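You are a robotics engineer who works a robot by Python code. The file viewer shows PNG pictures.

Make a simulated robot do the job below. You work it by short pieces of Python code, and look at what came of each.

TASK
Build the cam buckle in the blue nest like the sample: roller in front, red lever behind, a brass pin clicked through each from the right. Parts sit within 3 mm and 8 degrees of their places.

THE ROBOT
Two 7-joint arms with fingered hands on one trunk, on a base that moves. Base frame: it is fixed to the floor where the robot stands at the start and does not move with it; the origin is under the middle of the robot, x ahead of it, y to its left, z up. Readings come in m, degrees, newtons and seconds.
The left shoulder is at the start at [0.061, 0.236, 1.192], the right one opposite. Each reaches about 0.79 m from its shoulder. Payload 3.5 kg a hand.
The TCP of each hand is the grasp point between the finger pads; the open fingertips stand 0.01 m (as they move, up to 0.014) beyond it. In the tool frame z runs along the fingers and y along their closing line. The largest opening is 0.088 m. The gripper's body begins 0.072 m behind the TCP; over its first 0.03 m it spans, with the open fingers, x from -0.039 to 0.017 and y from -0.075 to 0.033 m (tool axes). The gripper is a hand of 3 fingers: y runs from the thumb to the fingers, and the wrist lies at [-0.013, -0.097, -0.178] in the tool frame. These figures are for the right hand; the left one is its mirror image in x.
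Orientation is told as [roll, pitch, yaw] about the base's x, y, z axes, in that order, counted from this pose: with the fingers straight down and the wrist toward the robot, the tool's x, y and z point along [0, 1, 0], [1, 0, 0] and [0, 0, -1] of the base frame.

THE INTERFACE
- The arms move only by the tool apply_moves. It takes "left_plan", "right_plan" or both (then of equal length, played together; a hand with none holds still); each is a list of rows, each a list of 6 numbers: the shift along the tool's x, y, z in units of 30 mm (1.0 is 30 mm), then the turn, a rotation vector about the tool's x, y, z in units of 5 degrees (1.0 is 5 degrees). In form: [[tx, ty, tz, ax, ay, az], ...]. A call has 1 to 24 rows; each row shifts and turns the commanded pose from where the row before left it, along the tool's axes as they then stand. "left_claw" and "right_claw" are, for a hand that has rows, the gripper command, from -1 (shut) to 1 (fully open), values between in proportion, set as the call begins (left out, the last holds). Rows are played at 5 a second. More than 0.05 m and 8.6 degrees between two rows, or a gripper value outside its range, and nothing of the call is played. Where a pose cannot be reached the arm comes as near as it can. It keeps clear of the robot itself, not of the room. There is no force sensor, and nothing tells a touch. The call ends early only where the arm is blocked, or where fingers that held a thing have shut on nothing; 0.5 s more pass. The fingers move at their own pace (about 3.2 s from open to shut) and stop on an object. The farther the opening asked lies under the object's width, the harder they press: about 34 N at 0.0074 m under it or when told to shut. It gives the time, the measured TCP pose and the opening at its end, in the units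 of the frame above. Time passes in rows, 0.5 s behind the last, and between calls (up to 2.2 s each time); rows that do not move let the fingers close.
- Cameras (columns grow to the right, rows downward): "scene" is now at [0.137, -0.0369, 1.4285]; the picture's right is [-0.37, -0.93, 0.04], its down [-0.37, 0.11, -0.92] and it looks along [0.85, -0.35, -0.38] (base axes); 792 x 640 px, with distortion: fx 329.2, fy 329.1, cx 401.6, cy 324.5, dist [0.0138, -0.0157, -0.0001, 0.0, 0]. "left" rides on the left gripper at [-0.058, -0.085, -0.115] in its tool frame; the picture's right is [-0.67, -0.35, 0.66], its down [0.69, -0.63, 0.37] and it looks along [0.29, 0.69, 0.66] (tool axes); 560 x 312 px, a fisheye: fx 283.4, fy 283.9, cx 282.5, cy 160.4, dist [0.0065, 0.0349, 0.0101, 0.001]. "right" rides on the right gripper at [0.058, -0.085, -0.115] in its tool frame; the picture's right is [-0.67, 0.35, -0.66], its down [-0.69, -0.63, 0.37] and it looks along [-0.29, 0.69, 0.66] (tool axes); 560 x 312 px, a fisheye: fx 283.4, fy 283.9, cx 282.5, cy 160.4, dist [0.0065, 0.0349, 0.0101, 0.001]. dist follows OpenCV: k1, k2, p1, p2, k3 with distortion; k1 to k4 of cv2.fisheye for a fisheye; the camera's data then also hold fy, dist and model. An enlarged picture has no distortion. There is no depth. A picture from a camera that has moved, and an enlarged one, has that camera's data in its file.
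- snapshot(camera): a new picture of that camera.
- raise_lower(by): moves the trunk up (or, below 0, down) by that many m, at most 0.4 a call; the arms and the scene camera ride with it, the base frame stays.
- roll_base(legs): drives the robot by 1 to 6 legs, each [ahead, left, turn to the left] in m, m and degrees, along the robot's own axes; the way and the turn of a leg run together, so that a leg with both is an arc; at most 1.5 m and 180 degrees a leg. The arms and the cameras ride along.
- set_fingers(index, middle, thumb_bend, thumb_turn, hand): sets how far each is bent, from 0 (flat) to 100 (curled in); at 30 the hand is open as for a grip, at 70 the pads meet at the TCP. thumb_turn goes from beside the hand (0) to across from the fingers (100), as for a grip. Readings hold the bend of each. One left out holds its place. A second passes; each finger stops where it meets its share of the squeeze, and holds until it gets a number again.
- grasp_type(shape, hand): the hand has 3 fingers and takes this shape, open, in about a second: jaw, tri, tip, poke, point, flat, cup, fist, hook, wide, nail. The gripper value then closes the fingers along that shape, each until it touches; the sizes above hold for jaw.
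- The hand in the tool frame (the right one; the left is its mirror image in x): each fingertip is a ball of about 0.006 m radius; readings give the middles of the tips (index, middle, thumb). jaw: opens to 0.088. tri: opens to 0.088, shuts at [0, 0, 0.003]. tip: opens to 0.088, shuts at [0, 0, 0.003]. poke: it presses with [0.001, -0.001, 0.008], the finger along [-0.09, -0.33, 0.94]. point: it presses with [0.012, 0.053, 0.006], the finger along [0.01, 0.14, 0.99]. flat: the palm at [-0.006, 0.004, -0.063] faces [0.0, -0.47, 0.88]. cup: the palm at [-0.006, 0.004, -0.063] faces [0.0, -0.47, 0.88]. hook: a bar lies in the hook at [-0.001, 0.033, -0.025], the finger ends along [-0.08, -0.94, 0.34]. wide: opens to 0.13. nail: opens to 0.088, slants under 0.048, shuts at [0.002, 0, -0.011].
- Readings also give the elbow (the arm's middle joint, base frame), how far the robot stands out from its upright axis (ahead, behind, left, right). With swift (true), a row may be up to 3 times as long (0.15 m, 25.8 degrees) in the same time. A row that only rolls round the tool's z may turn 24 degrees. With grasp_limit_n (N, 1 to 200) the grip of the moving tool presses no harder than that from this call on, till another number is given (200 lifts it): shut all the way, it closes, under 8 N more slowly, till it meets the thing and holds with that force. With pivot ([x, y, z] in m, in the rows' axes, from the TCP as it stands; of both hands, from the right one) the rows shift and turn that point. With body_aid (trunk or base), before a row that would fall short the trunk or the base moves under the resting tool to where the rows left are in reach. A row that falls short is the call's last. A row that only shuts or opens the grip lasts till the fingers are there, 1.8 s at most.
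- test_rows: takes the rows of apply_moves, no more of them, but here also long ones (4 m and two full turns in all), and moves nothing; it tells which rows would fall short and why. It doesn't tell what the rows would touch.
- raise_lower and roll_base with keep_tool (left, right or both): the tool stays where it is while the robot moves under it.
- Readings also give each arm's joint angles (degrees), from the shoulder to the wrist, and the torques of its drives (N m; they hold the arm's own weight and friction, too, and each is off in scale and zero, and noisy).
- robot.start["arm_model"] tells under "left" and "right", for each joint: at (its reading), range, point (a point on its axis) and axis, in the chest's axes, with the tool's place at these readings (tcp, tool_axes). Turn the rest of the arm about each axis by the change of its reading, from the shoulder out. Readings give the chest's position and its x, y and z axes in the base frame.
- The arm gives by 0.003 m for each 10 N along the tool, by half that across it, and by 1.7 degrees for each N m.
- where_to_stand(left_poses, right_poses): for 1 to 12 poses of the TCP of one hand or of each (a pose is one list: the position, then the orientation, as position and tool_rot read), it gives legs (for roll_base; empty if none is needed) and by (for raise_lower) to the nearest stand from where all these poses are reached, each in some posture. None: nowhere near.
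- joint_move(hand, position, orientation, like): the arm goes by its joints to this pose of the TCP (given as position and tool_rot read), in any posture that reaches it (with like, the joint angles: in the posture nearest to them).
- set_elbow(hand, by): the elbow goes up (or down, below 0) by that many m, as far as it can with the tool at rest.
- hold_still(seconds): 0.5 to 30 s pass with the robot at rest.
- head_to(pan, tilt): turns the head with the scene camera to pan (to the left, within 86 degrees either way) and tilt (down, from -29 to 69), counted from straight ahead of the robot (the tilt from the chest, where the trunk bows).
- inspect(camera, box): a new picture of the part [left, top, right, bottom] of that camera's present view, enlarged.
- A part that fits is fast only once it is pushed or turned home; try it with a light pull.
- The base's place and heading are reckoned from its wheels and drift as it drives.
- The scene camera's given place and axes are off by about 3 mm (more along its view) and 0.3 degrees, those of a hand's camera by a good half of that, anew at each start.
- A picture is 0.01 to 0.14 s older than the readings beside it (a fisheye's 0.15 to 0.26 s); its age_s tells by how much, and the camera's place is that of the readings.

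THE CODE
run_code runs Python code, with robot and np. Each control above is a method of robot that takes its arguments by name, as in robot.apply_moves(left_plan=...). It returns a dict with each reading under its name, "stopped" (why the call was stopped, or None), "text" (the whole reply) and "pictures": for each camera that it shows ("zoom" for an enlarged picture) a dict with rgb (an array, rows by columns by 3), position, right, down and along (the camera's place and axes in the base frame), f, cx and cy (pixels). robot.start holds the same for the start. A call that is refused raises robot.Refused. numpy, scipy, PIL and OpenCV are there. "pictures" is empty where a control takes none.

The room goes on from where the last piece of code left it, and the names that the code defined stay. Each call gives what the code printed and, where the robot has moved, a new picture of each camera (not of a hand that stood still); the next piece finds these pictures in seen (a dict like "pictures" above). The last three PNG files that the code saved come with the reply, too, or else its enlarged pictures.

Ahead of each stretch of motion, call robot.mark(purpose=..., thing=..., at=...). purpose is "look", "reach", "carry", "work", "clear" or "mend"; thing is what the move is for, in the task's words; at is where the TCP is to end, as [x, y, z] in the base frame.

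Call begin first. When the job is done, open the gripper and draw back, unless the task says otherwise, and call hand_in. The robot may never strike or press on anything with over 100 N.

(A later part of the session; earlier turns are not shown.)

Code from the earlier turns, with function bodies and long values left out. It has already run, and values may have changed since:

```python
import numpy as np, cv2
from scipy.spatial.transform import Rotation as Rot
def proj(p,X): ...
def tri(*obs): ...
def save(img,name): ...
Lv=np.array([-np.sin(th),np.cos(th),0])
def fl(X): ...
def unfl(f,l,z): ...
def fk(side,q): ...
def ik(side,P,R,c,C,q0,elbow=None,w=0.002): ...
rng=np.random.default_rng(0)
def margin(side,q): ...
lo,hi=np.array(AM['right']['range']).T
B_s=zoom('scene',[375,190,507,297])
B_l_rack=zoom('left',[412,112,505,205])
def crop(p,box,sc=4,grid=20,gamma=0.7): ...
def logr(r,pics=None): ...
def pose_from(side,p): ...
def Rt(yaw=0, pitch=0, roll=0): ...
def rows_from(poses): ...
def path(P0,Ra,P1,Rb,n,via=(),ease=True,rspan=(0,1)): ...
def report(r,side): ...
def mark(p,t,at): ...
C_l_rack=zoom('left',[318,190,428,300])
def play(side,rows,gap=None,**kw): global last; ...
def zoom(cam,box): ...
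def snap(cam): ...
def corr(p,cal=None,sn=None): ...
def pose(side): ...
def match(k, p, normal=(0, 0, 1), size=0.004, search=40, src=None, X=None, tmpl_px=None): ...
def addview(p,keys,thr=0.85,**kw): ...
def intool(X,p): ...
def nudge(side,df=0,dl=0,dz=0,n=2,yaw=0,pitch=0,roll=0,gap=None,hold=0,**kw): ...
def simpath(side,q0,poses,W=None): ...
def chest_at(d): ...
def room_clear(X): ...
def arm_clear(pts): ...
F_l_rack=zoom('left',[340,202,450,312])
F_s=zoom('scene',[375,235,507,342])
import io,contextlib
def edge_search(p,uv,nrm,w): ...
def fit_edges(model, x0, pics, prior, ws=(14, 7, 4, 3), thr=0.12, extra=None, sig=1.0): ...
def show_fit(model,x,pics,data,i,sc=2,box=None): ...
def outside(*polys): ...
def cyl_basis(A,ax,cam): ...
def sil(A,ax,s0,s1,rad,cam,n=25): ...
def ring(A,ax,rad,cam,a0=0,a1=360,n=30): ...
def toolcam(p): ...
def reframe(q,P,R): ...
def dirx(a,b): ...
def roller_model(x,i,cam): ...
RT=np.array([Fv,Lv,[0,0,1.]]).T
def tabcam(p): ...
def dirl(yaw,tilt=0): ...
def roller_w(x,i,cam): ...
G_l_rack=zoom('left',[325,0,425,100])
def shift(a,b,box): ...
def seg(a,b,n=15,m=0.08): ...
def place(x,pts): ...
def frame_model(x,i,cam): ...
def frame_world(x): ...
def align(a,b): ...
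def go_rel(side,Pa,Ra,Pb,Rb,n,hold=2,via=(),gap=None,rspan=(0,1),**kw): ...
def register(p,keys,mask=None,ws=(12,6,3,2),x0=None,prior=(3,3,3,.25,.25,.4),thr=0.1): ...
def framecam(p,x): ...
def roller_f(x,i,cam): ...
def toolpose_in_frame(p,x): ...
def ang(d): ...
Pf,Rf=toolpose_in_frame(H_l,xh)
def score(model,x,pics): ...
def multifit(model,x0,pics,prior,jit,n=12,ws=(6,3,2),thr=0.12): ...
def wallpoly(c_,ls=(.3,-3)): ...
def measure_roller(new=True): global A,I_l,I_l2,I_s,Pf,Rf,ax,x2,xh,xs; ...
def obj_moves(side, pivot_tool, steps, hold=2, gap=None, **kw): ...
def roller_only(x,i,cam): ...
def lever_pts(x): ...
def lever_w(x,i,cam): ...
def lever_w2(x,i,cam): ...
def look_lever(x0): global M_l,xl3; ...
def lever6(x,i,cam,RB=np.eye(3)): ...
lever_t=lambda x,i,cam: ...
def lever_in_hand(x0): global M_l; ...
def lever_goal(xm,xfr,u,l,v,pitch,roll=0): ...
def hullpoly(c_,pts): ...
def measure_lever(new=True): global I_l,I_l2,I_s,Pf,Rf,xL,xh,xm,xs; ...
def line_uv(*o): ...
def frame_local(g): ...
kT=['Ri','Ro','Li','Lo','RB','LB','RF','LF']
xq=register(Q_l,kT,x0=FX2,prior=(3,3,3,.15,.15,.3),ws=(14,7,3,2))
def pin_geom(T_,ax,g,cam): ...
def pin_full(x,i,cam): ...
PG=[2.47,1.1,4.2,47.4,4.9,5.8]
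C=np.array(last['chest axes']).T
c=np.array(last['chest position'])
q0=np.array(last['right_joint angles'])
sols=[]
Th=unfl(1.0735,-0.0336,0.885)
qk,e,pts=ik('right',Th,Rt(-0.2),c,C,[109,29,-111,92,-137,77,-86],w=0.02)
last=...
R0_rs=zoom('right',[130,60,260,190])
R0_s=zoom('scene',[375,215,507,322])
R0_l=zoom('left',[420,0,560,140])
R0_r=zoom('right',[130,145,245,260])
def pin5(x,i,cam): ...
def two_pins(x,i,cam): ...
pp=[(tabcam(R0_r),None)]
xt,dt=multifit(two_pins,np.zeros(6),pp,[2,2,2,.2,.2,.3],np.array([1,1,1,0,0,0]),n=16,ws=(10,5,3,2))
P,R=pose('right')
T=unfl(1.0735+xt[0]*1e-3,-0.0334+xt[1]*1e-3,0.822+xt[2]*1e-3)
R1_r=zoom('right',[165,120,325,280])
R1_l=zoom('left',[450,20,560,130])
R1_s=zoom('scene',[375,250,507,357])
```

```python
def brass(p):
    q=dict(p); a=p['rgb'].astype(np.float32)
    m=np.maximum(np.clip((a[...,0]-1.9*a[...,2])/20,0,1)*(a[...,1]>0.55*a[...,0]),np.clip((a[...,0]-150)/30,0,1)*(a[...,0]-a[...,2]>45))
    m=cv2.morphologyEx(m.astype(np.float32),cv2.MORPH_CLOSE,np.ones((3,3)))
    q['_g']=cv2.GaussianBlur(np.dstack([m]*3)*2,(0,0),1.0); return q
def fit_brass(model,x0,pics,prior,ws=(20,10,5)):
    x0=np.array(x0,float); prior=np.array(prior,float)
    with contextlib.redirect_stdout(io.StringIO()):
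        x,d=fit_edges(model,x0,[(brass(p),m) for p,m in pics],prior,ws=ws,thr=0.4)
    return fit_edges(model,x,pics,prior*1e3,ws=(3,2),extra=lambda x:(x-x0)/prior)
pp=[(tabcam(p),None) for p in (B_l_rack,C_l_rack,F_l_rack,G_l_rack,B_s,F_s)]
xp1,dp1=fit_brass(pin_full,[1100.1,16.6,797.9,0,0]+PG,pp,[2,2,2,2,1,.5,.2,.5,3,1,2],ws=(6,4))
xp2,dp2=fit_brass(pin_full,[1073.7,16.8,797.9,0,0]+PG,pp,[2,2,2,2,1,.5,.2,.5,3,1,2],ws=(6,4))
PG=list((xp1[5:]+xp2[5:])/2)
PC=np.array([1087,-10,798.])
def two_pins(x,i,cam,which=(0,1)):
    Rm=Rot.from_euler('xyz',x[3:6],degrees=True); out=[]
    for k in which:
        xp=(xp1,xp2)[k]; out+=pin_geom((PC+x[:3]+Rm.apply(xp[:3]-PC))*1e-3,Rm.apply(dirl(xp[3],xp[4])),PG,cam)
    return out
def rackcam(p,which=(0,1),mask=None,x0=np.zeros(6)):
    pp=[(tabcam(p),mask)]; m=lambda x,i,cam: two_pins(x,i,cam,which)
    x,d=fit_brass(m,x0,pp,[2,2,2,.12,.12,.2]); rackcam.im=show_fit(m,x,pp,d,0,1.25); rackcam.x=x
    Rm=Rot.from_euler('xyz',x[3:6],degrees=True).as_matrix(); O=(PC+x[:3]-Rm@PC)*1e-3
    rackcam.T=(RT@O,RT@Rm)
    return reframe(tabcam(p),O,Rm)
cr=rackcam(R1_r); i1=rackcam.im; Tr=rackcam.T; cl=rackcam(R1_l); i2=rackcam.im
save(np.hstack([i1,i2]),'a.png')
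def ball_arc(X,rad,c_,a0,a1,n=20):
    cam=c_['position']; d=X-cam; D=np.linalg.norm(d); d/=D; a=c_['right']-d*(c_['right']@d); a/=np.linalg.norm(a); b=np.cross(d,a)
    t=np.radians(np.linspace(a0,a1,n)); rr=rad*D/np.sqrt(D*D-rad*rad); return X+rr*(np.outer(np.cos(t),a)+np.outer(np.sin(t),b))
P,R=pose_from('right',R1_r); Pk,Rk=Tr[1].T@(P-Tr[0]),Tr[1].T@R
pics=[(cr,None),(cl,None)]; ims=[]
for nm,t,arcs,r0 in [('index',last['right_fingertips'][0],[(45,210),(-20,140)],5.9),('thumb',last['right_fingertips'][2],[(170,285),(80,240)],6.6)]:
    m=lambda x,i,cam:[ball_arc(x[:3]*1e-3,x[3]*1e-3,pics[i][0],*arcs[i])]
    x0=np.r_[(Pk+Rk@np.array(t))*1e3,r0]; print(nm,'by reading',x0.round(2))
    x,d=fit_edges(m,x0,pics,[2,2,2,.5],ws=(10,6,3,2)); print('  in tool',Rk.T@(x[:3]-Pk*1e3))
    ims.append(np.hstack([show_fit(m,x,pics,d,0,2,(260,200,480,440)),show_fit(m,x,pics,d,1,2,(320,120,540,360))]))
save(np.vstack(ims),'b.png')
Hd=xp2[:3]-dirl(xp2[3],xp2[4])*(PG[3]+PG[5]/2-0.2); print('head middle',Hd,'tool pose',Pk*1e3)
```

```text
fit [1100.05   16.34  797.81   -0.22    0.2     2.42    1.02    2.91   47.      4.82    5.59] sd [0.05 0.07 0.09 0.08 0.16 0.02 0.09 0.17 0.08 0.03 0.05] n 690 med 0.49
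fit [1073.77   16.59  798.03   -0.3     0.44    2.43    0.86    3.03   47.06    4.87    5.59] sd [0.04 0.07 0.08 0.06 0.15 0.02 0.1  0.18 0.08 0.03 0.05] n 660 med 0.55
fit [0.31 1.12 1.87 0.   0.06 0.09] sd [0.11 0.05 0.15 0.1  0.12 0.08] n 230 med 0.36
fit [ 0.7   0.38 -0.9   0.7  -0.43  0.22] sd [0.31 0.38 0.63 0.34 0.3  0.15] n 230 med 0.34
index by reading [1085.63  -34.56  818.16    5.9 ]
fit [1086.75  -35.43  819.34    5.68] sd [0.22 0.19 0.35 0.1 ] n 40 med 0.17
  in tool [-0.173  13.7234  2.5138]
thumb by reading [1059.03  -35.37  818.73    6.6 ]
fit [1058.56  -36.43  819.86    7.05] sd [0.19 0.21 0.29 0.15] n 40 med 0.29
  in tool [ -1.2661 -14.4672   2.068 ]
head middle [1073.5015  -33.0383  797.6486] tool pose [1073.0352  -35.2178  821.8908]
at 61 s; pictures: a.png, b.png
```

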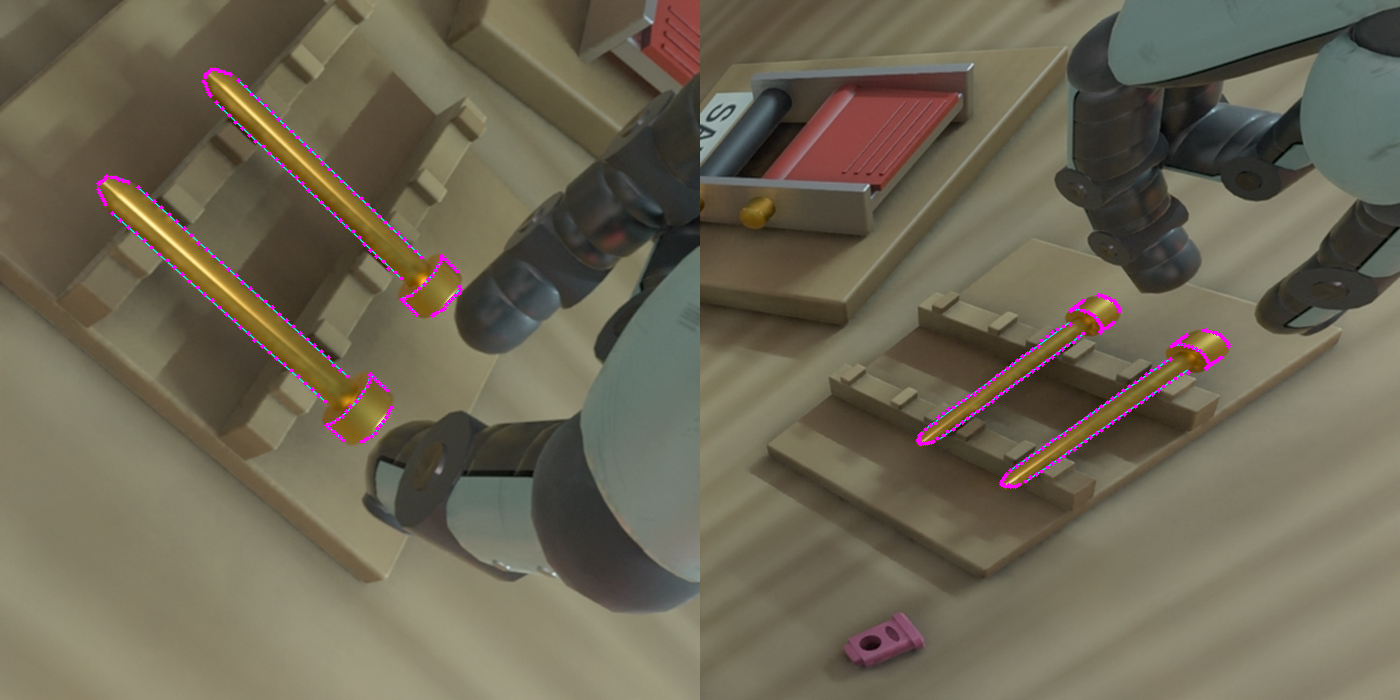

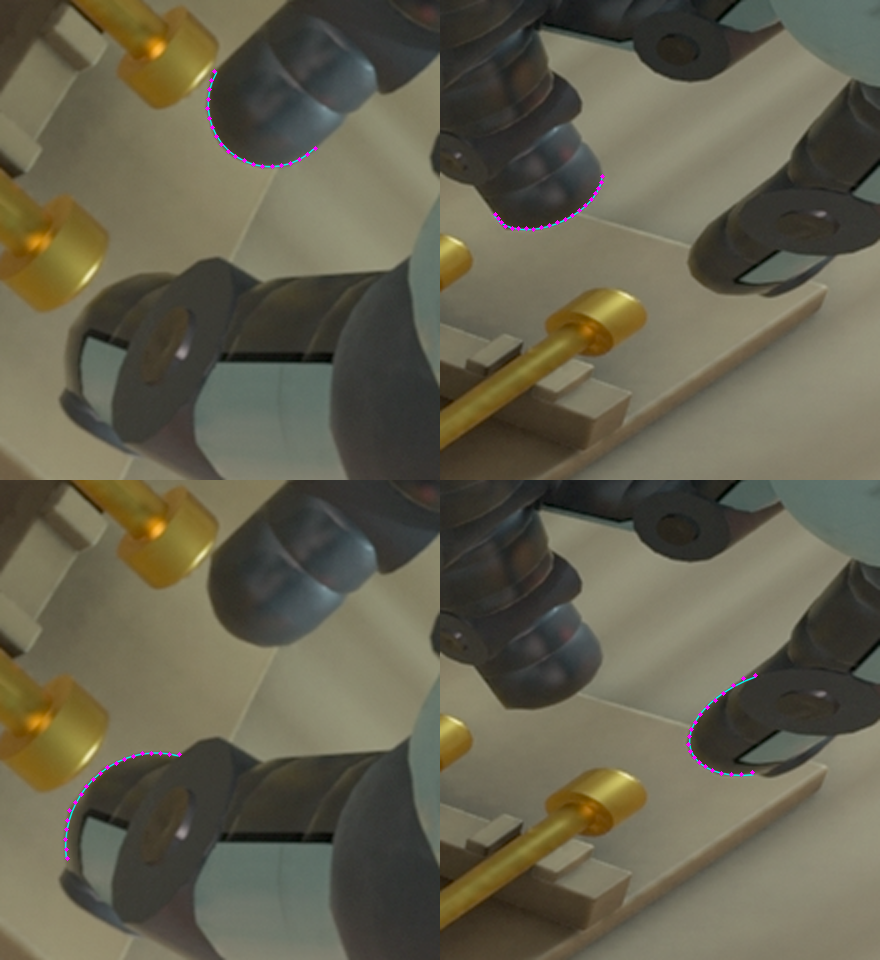

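```python
mark('reach','brass pin',unfl(1.0737,-0.032,0.802))
P,R=pose('right'); D_=unfl(0.2,2.4,-21.9)*1e-3
go_rel('right',P,R,P+D_,R,5,via=[P+D_+[0,0,0.015]])
IDX_T=np.array([-0.17,13.72,2.5]); THB_T=np.array([-1.27,-14.47,2.07])
def look_grasp(which=(0,1),k=1):
    global S_r,S_l,cr,cl,Pk,Rk
    S_r=zoom('right',[180,105,340,265]); S_l=zoom('left',[450,20,560,130])
    occ=[(225,390),(300,372),(335,300),(300,290),(330,245),(400,200),(560,100),(560,560),(225,560)]
    cr=rackcam(S_r,which,outside(occ)); i1=rackcam.im; Tr=rackcam.T
    P,R=pose_from('right',S_r); Pk,Rk=Tr[1].T@(P-Tr[0]),Tr[1].T@R
    xp=(xp1,xp2)[k]; Hd=xp[:3]-dirl(xp[3],xp[4])*(PG[3]+PG[5]/2)
    print('index-head',Pk*1e3+Rk@IDX_T-Hd,'thumb-head',Pk*1e3+Rk@THB_T-Hd)
    save(np.hstack([i1,crop(S_l,(220,140,500,420),2.5,0)]),'a.png')
look_grasp()
```

```text
move by [  0.2   2.4 -21.9] turn [0. 0. 0.]
t 62.7 stopped None | pose [ 1.0755 -0.0323  0.8011] [-0.01  0.18 -0.05] | read [ 1.0733 -0.0329  0.8003] [0.0, 0.2, -27.2]
  gap 0.0149 bend [63.0, 93.0, 64.0, 100.0] tips [[0.0007, 0.0126, 0.0037], [-0.0074, -0.0031, -0.0402], [-0.0002, -0.014, 0.0032]]
  q [102.3, 23.3, -114.8, 85.6, -142.6, 72.9, -79.2] tau [15.06, 4.74, 4.48, -0.76, -0.32, 0.19, 0.05] elbow [ 0.9712 -0.2683  1.1645] chest [0.4188, -0.4042, 1.1416]
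fit [ 2.35  0.03  1.06 -0.01  0.    0.35] sd [0.24 0.06 0.29 0.11 0.12 0.12] n 149 med 0.36
index-head [13.1967  0.7247 -0.1872] thumb-head [-14.9987  -0.1804   0.332 ]
at 63 s; pictures: scene, right, a.png
```

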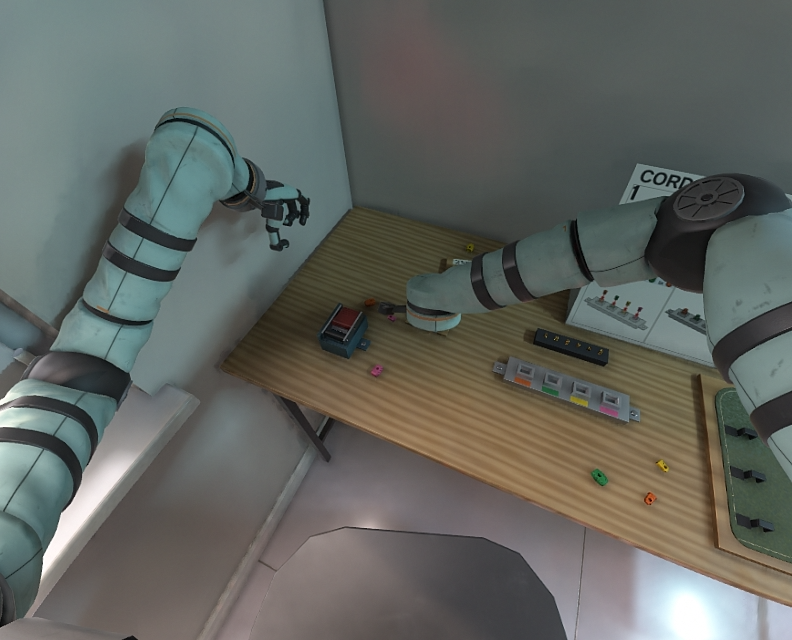

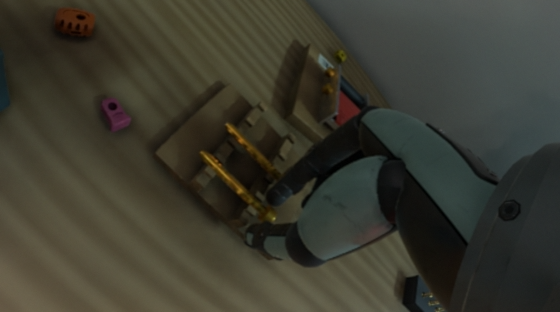

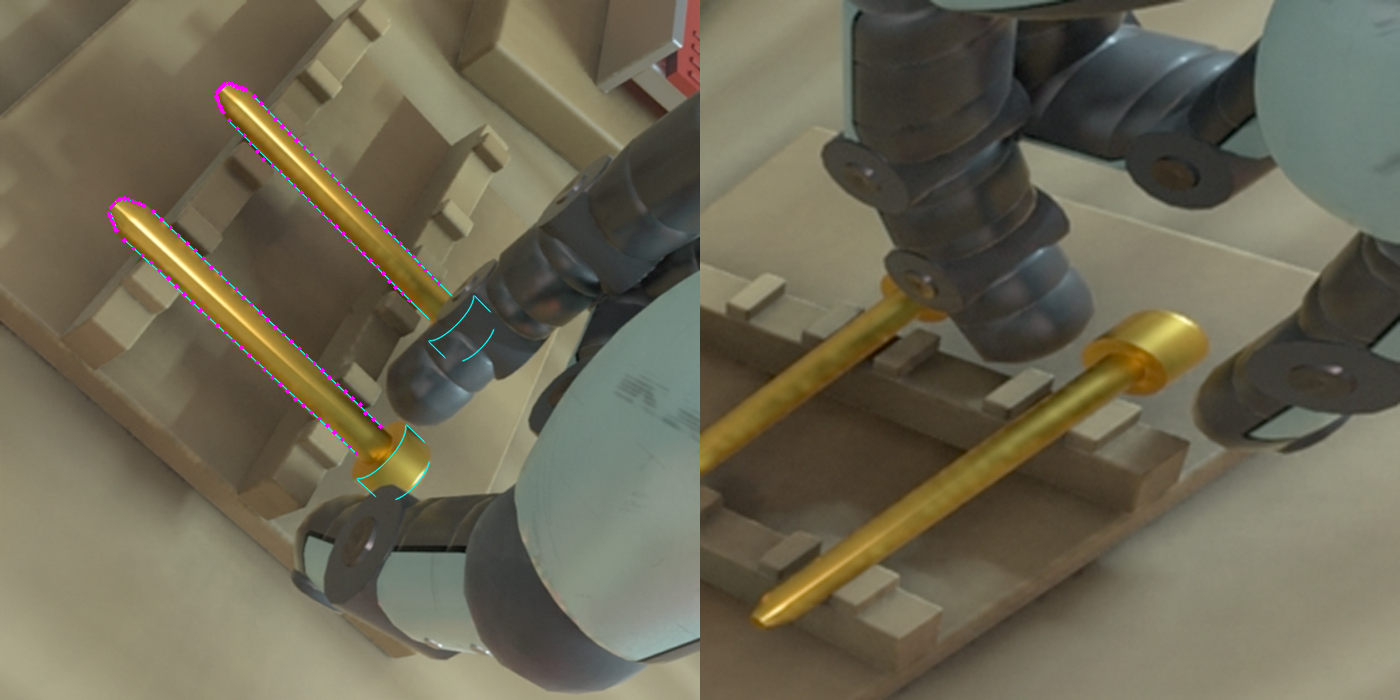

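```python
play('right',[[0.]*6],gap=0.0,grasp_limit_n=7)
look_grasp()
```

```text
t 63.9 stopped None | pose [ 1.0754 -0.0325  0.801 ] [-0.01  0.18 -0.07] | read [ 1.0735 -0.033   0.8004] [0.0, 0.2, -27.2]
  gap 0.0047 bend [66.0, 96.0, 67.0, 100.0] tips [[0.0007, 0.0089, 0.0041], [-0.0079, -0.0025, -0.0442], [0.0002, -0.0096, 0.0018]]
  q [102.3, 23.3, -114.8, 85.6, -142.6, 72.9, -79.2] tau [15.24, 4.16, 4.79, -0.71, -0.29, 0.14, 0.02] elbow [ 0.9712 -0.2683  1.1645] chest [0.4188, -0.4043, 1.1416]
fit [ 2.15  0.26  1.41 -0.05 -0.02  0.59] sd [0.25 0.09 0.3  0.15 0.12 0.16] n 149 med 0.49
index-head [13.2128  0.2728 -0.6344] thumb-head [-14.9864  -0.5001  -0.1067]
at 64 s; pictures: scene, right, a.png
```

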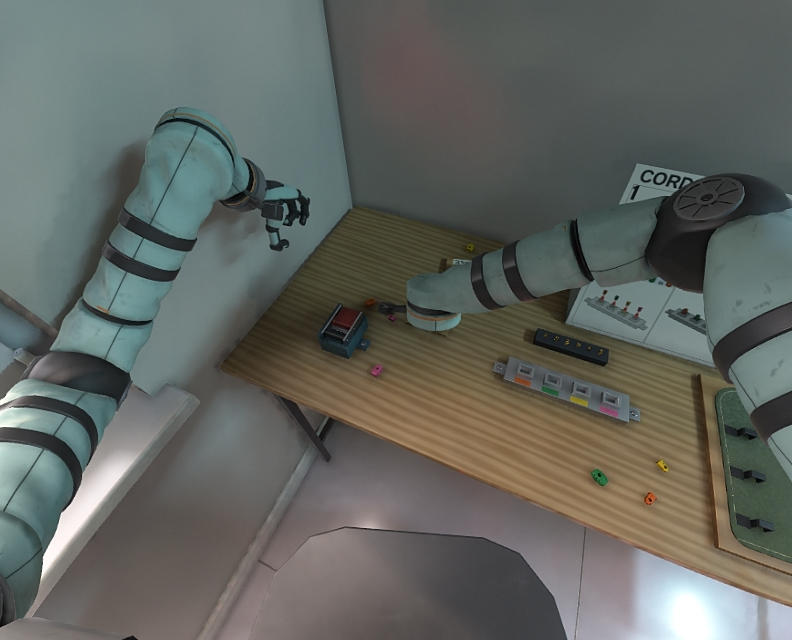

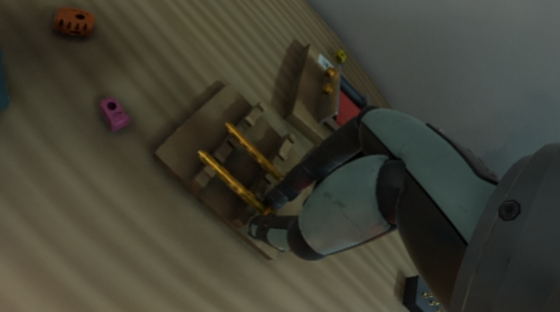

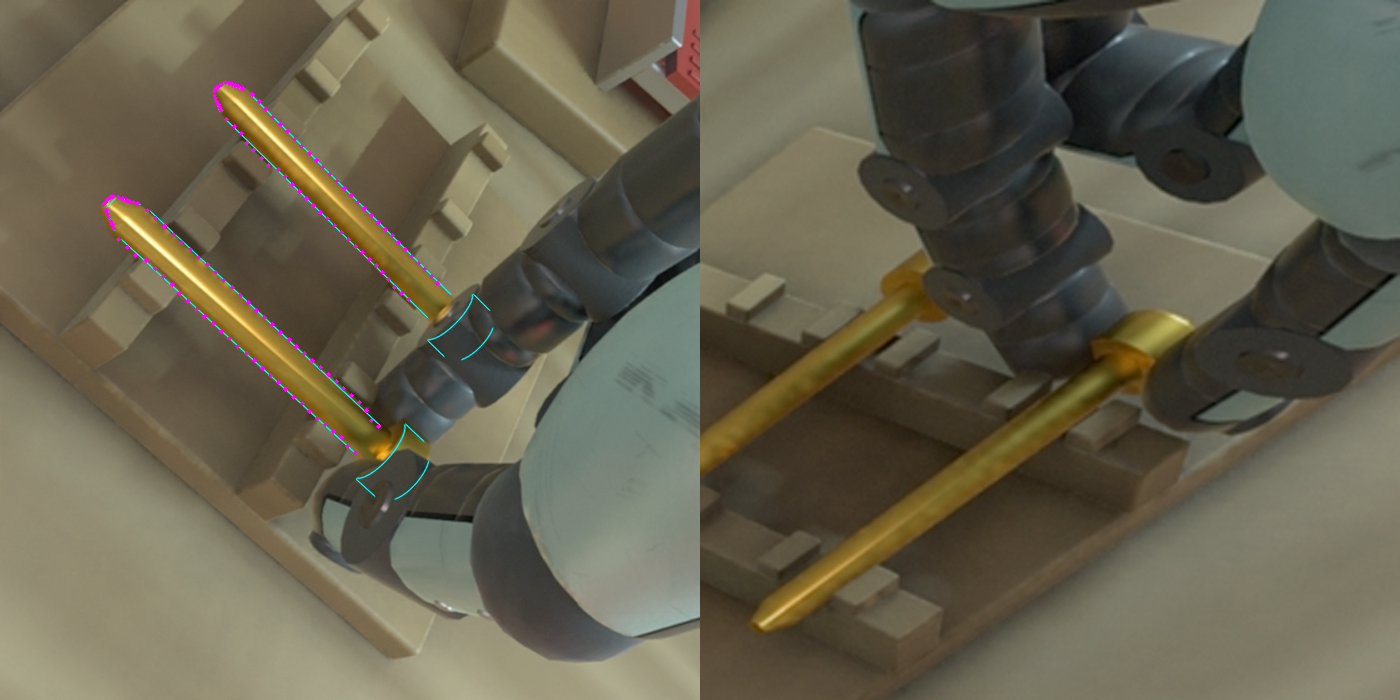

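```python
mark('carry','brass pin',unfl(1.074,-0.032,0.825))
nudge('right',dz=22,n=4,hold=1)
S_r=zoom('right',[180,105,340,265]); S_l=zoom('left',[450,20,560,130])
save(np.hstack([crop(S_r,(0,0,560,560),1.25,0),crop(S_l,(200,120,550,470),2,0)]),'a.png')
```

```text
t 65.0 stopped None | pose [ 1.0751 -0.0336  0.8223] [ 0.06  0.22 -0.16] | read [ 1.0749 -0.0318  0.8224] [0.0, 0.2, -27.2]
  gap 0.0036 bend [66.0, 100.0, 68.0, 100.0] tips [[0.0022, 0.0091, 0.0038], [-0.0063, -0.0017, -0.049], [0.0002, -0.0096, 0.0018]]
  q [104.9, 25.0, -114.1, 87.9, -141.0, 73.8, -80.3] tau [15.23, 4.46, 4.57, -1.2, -0.25, 0.23, -0.01] elbow [ 0.9706 -0.2728  1.1783] chest [0.4188, -0.4043, 1.1416]
at 65 s; pictures: scene, right, a.png
```

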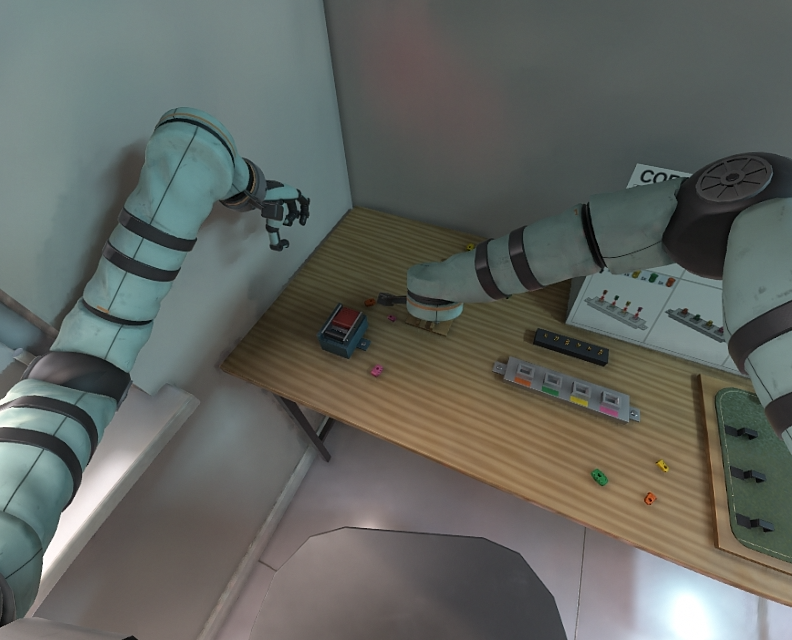

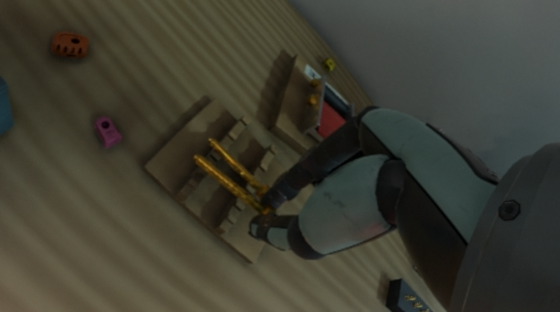

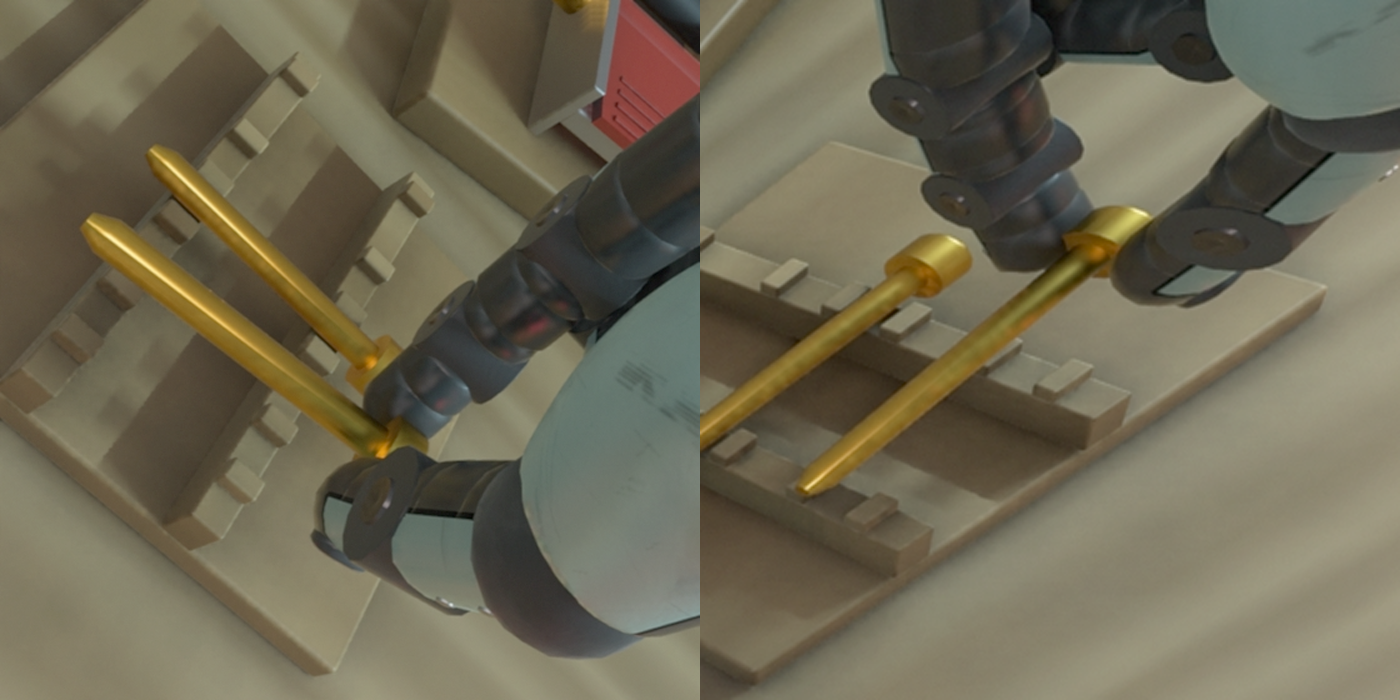

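```python
def withimg(c_,p):
    q=dict(c_); q.pop('_g',None); q['rgb']=p['rgb']
    for k in('f','cx','cy'): q[k]=p[k]
    return q
print('left view shift',shift(R1_l,S_l,(20,380,260,560)))
cl2=withimg(cl,S_l)
occR=[(225,390),(290,366),(318,335),(290,335),(300,290),(330,245),(400,200),(560,100),(560,560),(225,560)]
cr2=rackcam(S_r,(0,),outside(occR)); Tr=rackcam.T
P,R=pose_from('right',S_r); Pk,Rk=Tr[1].T@(P-Tr[0]),Tr[1].T@R
tip,e=tri((cr2,69,176),(cl2,251,366)); print(tip*1e3,e)
hd=Pk+Rk@np.array([-0.5,0.6,2.3])*1e-3; d_=(tip-hd)/np.linalg.norm(tip-hd); print(ang(d_),np.linalg.norm(tip-hd))
pp=[(cr2,outside(occR)),(cl2,outside([(405,255),(425,228),(470,200),(470,290),(410,290)]))]
x,d=fit_brass(pin5,np.r_[tip*1e3,ang(d_)],pp,[2,2,2,4,4],ws=(5,3))
save(np.hstack([show_fit(pin5,x,pp,d,0,2,(40,110,390,460)),show_fit(pin5,x,pp,d,1,2,(200,120,550,470))]),'a.png')
TIP_T=Rk.T@(x[:3]*1e-3-Pk); DIR_T=Rk.T@dirl(x[3],x[4]); print('tip in tool',TIP_T*1e3,'dir',DIR_T,'head',(TIP_T-DIR_T*0.0498)*1e3)
x1,d=fit_brass(pin5,x,pp[:1],[2,2,2,4,4],ws=(5,3))
```

```text
left view shift [-0.04 -0.15]
fit [-1.84 -1.12  7.14 -0.01 -0.    0.01] sd [0.3  0.09 0.38 0.11 0.12 0.13] n 86 med 0.44
[1071.324    17.5462  815.2533] [0.0005149846292326915, 0.0005149846292325872]
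[np.float64(6.994349079389823), np.float64(2.7448251433786686)] 0.05100064734134796
fit [1069.98   17.94  818.08    5.14   -0.14] sd [0.19 0.07 0.3  0.26 0.39] n 177 med 0.52
tip in tool [50.4434 -7.1225 -2.8749] dir [ 0.9957 -0.0925  0.0041] head [ 0.8574 -2.5154 -3.0798]
fit [1072.11   17.37  815.      5.57    0.12] sd [1.22 0.14 1.8  1.96 2.94] n 76 med 0.51
at 65 s; pictures: a.png
```

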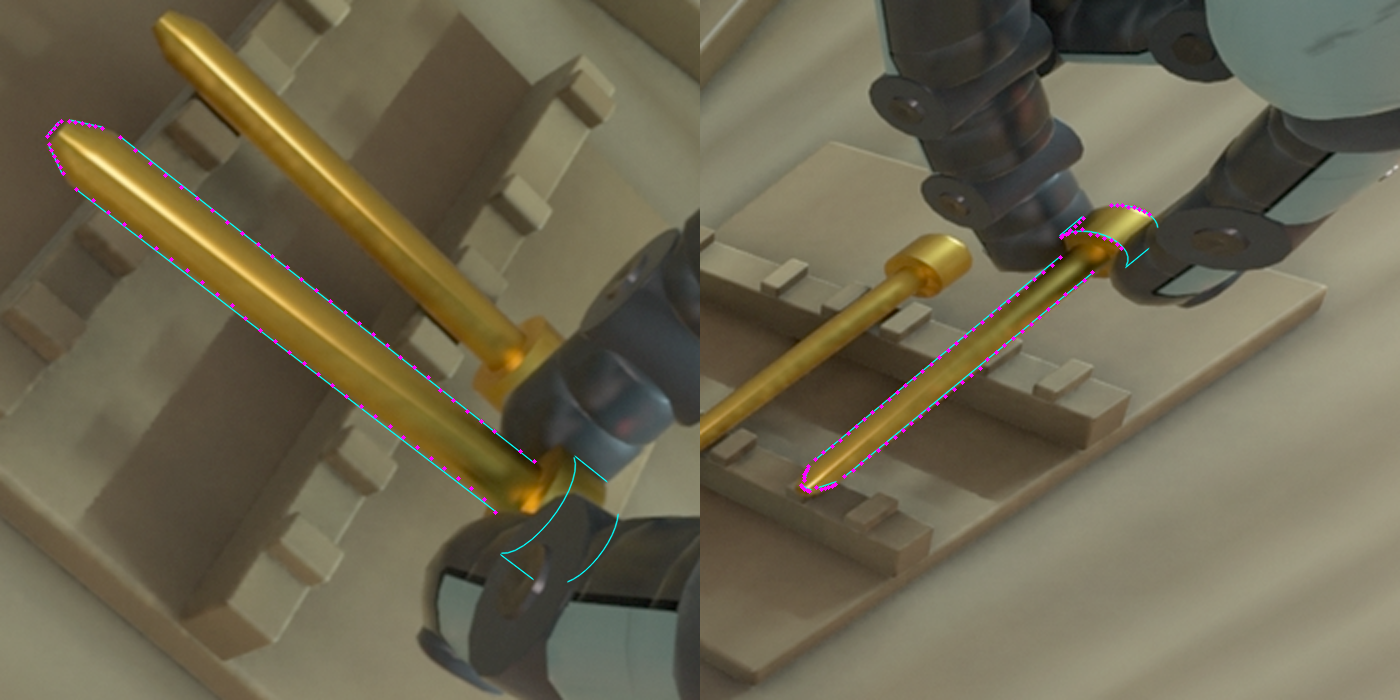

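```python
def pin_tool(x,i,cam): d_=dirx(x[3],x[4]); return pin_geom(x[:3]*1e-3+d_*0.0498,d_,PG,cam)
pp=[(toolcam(S_r),outside(occR))]
xt,d=fit_brass(pin_tool,[0.2,0.5,2.3,-5.3,0],pp,[1,.3,.3,2,.5],ws=(8,4))
DIR_T=dirx(xt[3],xt[4]); TIP_T=xt[:3]*1e-3+DIR_T*0.0498; print(TIP_T)
FX3=np.array([948.8,110.0,835.0,0,0,-0.4])
def pin_goal(xfr,Rnow,u,l,v):
    O,RF=frame_world(xfr); R1=align(Rnow@DIR_T,RF[:,1])@Rnow
    return O+RF@np.array([u,l,v])*1e-3-R1@TIP_T,R1
P,R=pose('right'); P1,R1=pin_goal(FX3,R,8.9,-14,-9.75)
rows=rows_from(path(P,R,P1,R1,10,via=[(P+P1)/2+[0,0,0.015]-0.015*Lv]))+[[0.]*6]*2
t_=robot.test_rows(right_plan=rows+[[1.0,0,0,0,0,0]]*2); print(t_['text'])
if 'every row is in reach' in t_['text']:
    mark('carry','brass pin',P1)
    play('right',rows)
    U_r=zoom('right',[110,25,320,235]); U_l=zoom('left',[420,150,560,290]); U_s=zoom('scene',[290,280,422,387])
    save(crop(U_r,(0,0,560,560),2,40),'a.png'); save(crop(U_l,(0,0,560,560),2,40),'b.png'); save(U_s['rgb'],'c.png')
```

```text
fit [ 0.27  0.57  1.04 -5.7   0.03] sd [0.12 0.31 0.46 0.35 0.49] n 76 med 0.47
[ 0.0498 -0.0044  0.0011]
every row is in reach
right fingertips at the last pose, as now bent (base frame): [[0.916, -0.345, 0.822], [0.901, -0.346, 0.875], [0.9, -0.337, 0.824]]
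t 67.5 stopped None | pose [0.9554 0.047  0.8255] [-0.07  0.13 -5.99] | read [0.957  0.0465 0.8256] [0.1, 0.0, -32.9]
  gap 0.004 bend [66.0, 100.0, 68.0, 100.0] tips [[0.0022, 0.0091, 0.0038], [-0.0063, -0.0017, -0.049], [0.001, -0.008, 0.0021]]
  q [108.7, 6.0, -109.5, 84.1, -137.8, 90.0, -72.9] tau [13.77, 5.42, 4.59, -0.81, -0.32, 0.23, 0.09] elbow [ 0.9179 -0.1825  1.1755] chest [0.4185, -0.4023, 1.1422]
at 68 s; pictures: scene, right, a.png, b.png, c.png
```

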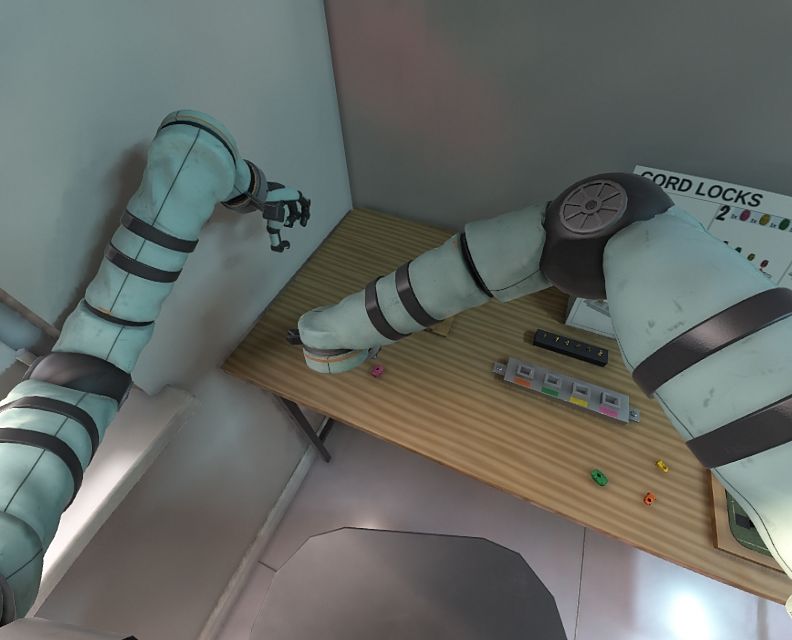

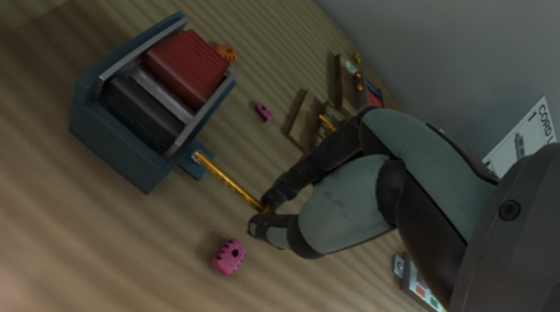

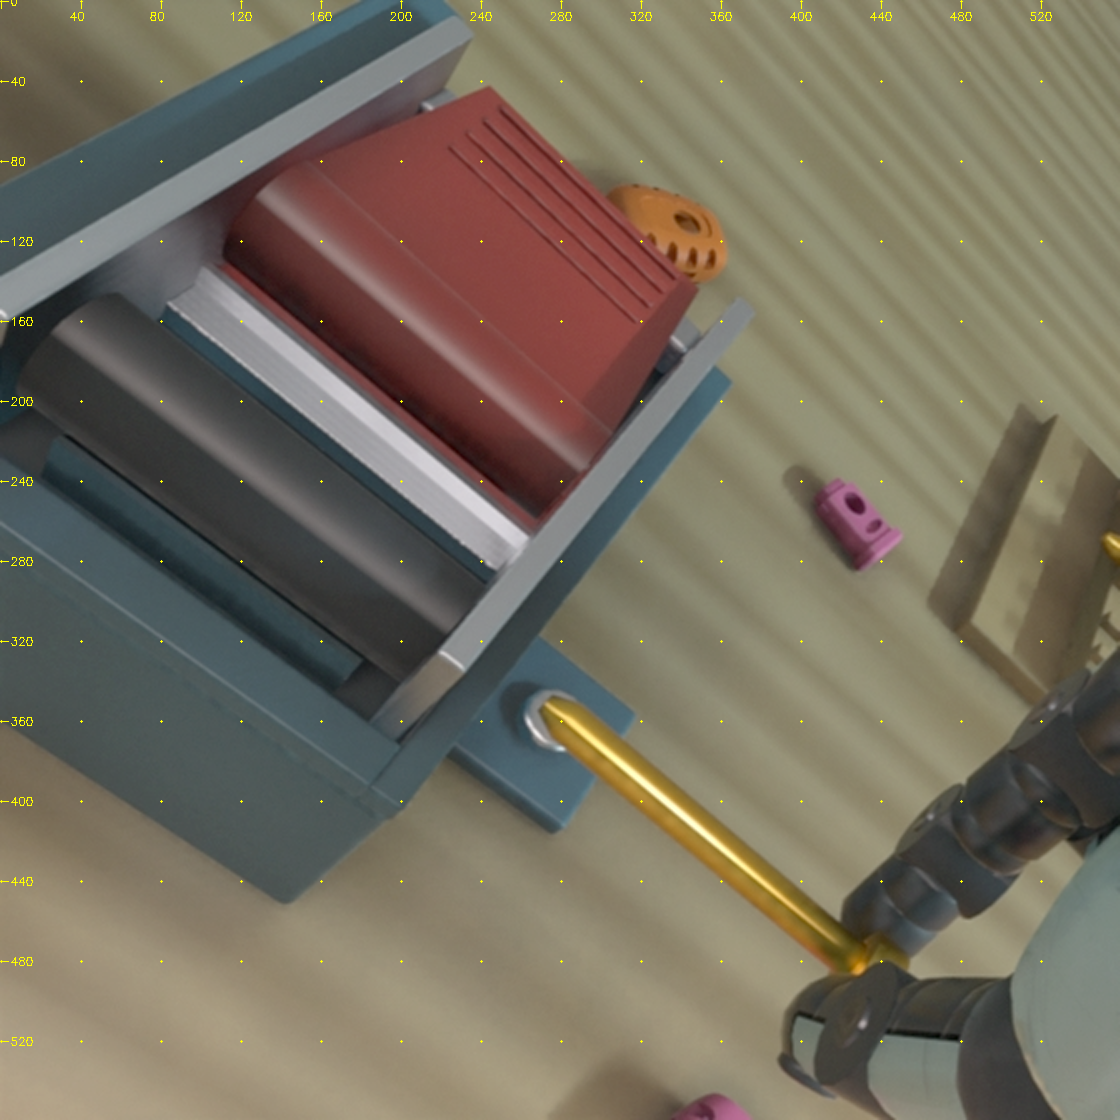

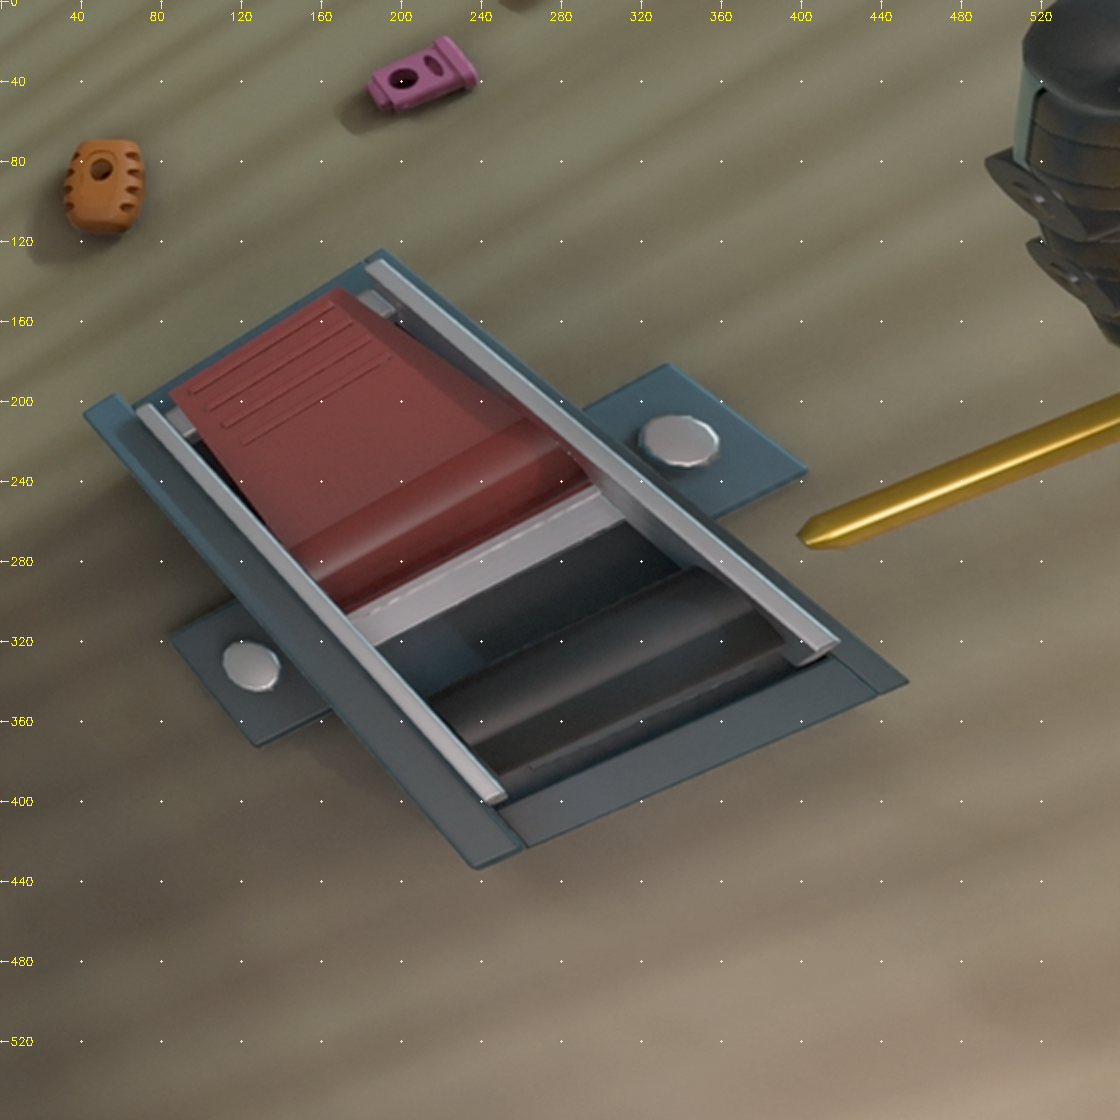

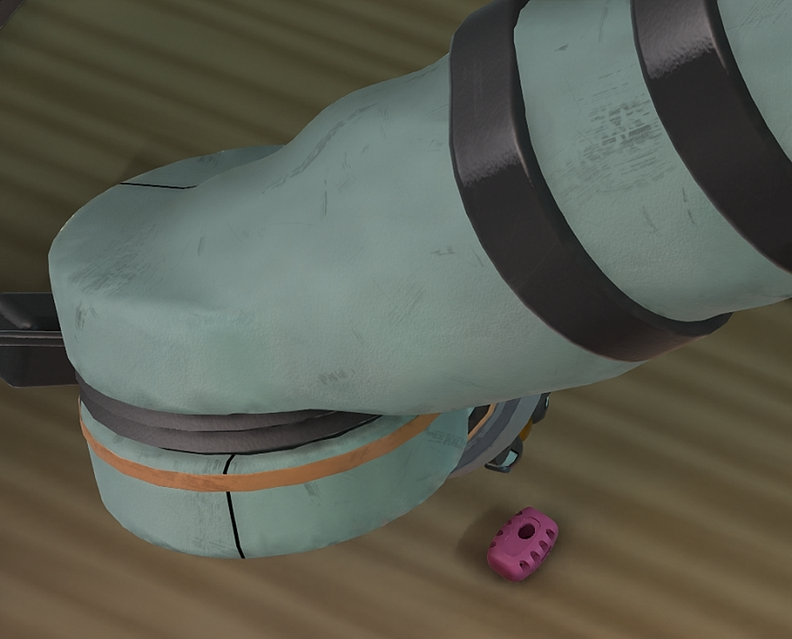

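```python
kRr=['Ri','Ro','Li','Lo','RB','LB','RFv','RFvo','LFv','LFvi','nFb','nFLv','RF','LF']
xr_=FX3.copy(); xl_=xq.copy()
def pin_f(x,i,cam): return pin_geom(x[:3]*1e-3,dirl(x[3],x[4]),PG,cam)
def measure_pin(u0=None,head_prior=True):
    global xr_,xl_,cR,cL,Pf,Rf,xP,U_r,U_r2,U_l,TIP_T,DIR_T
    pr=snap('right'); O,RF=frame_world(xr_)
    uv=proj(corr(pr),[O+RF@np.array([u,l,v])*1e-3 for u in(-7,79) for l in(-8,53) for v in(0,-53)]); a=uv.min(0)-4; b=uv.max(0)+4; S_=max(b-a); a=np.clip(a,0,[560-S_,312-S_])
    U_r2=zoom('right',[a[0],a[1],a[0]+S_,a[1]+S_]); U_r=zoom('right',[180,105,340,265]); U_l=zoom('left',[425,160,560,295])
    xr_=register(U_r2,kRr,x0=xr_,prior=(3,3,3,.15,.15,.3),ws=(14,7,3,2)); i1=register.show(1.25)
    xl_=register(U_l,kT,x0=xl_,prior=(3,3,3,.15,.15,.3),ws=(12,6,3,2)); i2=register.show(1.25); save(np.hstack([i1,i2]),'a.png')
    cR,cL=framecam(U_r,xr_),framecam(U_l,xl_); Pf,Rf=toolpose_in_frame(U_r,xr_)
    x0=np.r_[(Pf+Rf@TIP_T)*1e3,ang(Rf@DIR_T)]; print('rigid',x0.round(2))
    inside=lambda c_: hullpoly(c_,np.array([[u,l,v] for u in(-.3,73) for l in(48,-3.4) for v in(.2,-14)])*1e-3)
    pp=[(cR,outside(occR,inside(cR))),(cL,outside(inside(cL)))]
    xP,d=fit_brass(pin_f,x0,pp,[2,.7,2,3,3],ws=(24,12,5))
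    save(np.hstack([show_fit(pin_f,xP,pp,d,0,2,(10,80,360,430)),show_fit(pin_f,xP,pp,d,1,2.5,(280,90,560,370))]),'b.png')
    print('tip in tool',Rf.T@(xP[:3]-Pf*1e3),'head in tool',Rf.T@(xP[:3]-dirl(xP[3],xP[4])*49.8-Pf*1e3))
measure_pin()
pH=[(framecam(U_r2,xr_),None),(cL,None)]
xR,d3=multifit(roller_only,[9.0,0.6,-9.9,0,0,6.5],pH,[2,.01,1,2,.05,.1],np.array([.4,0,.3,.3,0,0]),n=6,ws=(4,3,2),thr=0.08)
```

```text
fit [948.   109.48 834.79   0.12   0.02  -0.25] sd [0.08 0.04 0.13 0.13 0.08 0.05] n 212 med 0.19
fit [947.64 109.77 833.2    0.06  -0.31  -0.32] sd [0.16 0.06 0.35 0.16 0.21 0.08] n 140 med 0.17
rigid [  8.25 -12.47 -10.34  -0.04  -0.21]
fit [ 12.39 -12.44 -13.56  -4.32  -2.69] sd [0.07 0.09 0.13 0.19 0.33] n 139 med 0.18
tip in tool [50.2771 -0.2557  4.2837] head in tool [0.5399 0.9744 2.1055]
best 65.2 [  9.27   0.6  -10.44   0.22   0.01   6.52]
at 68 s; pictures: a.png, b.png
```

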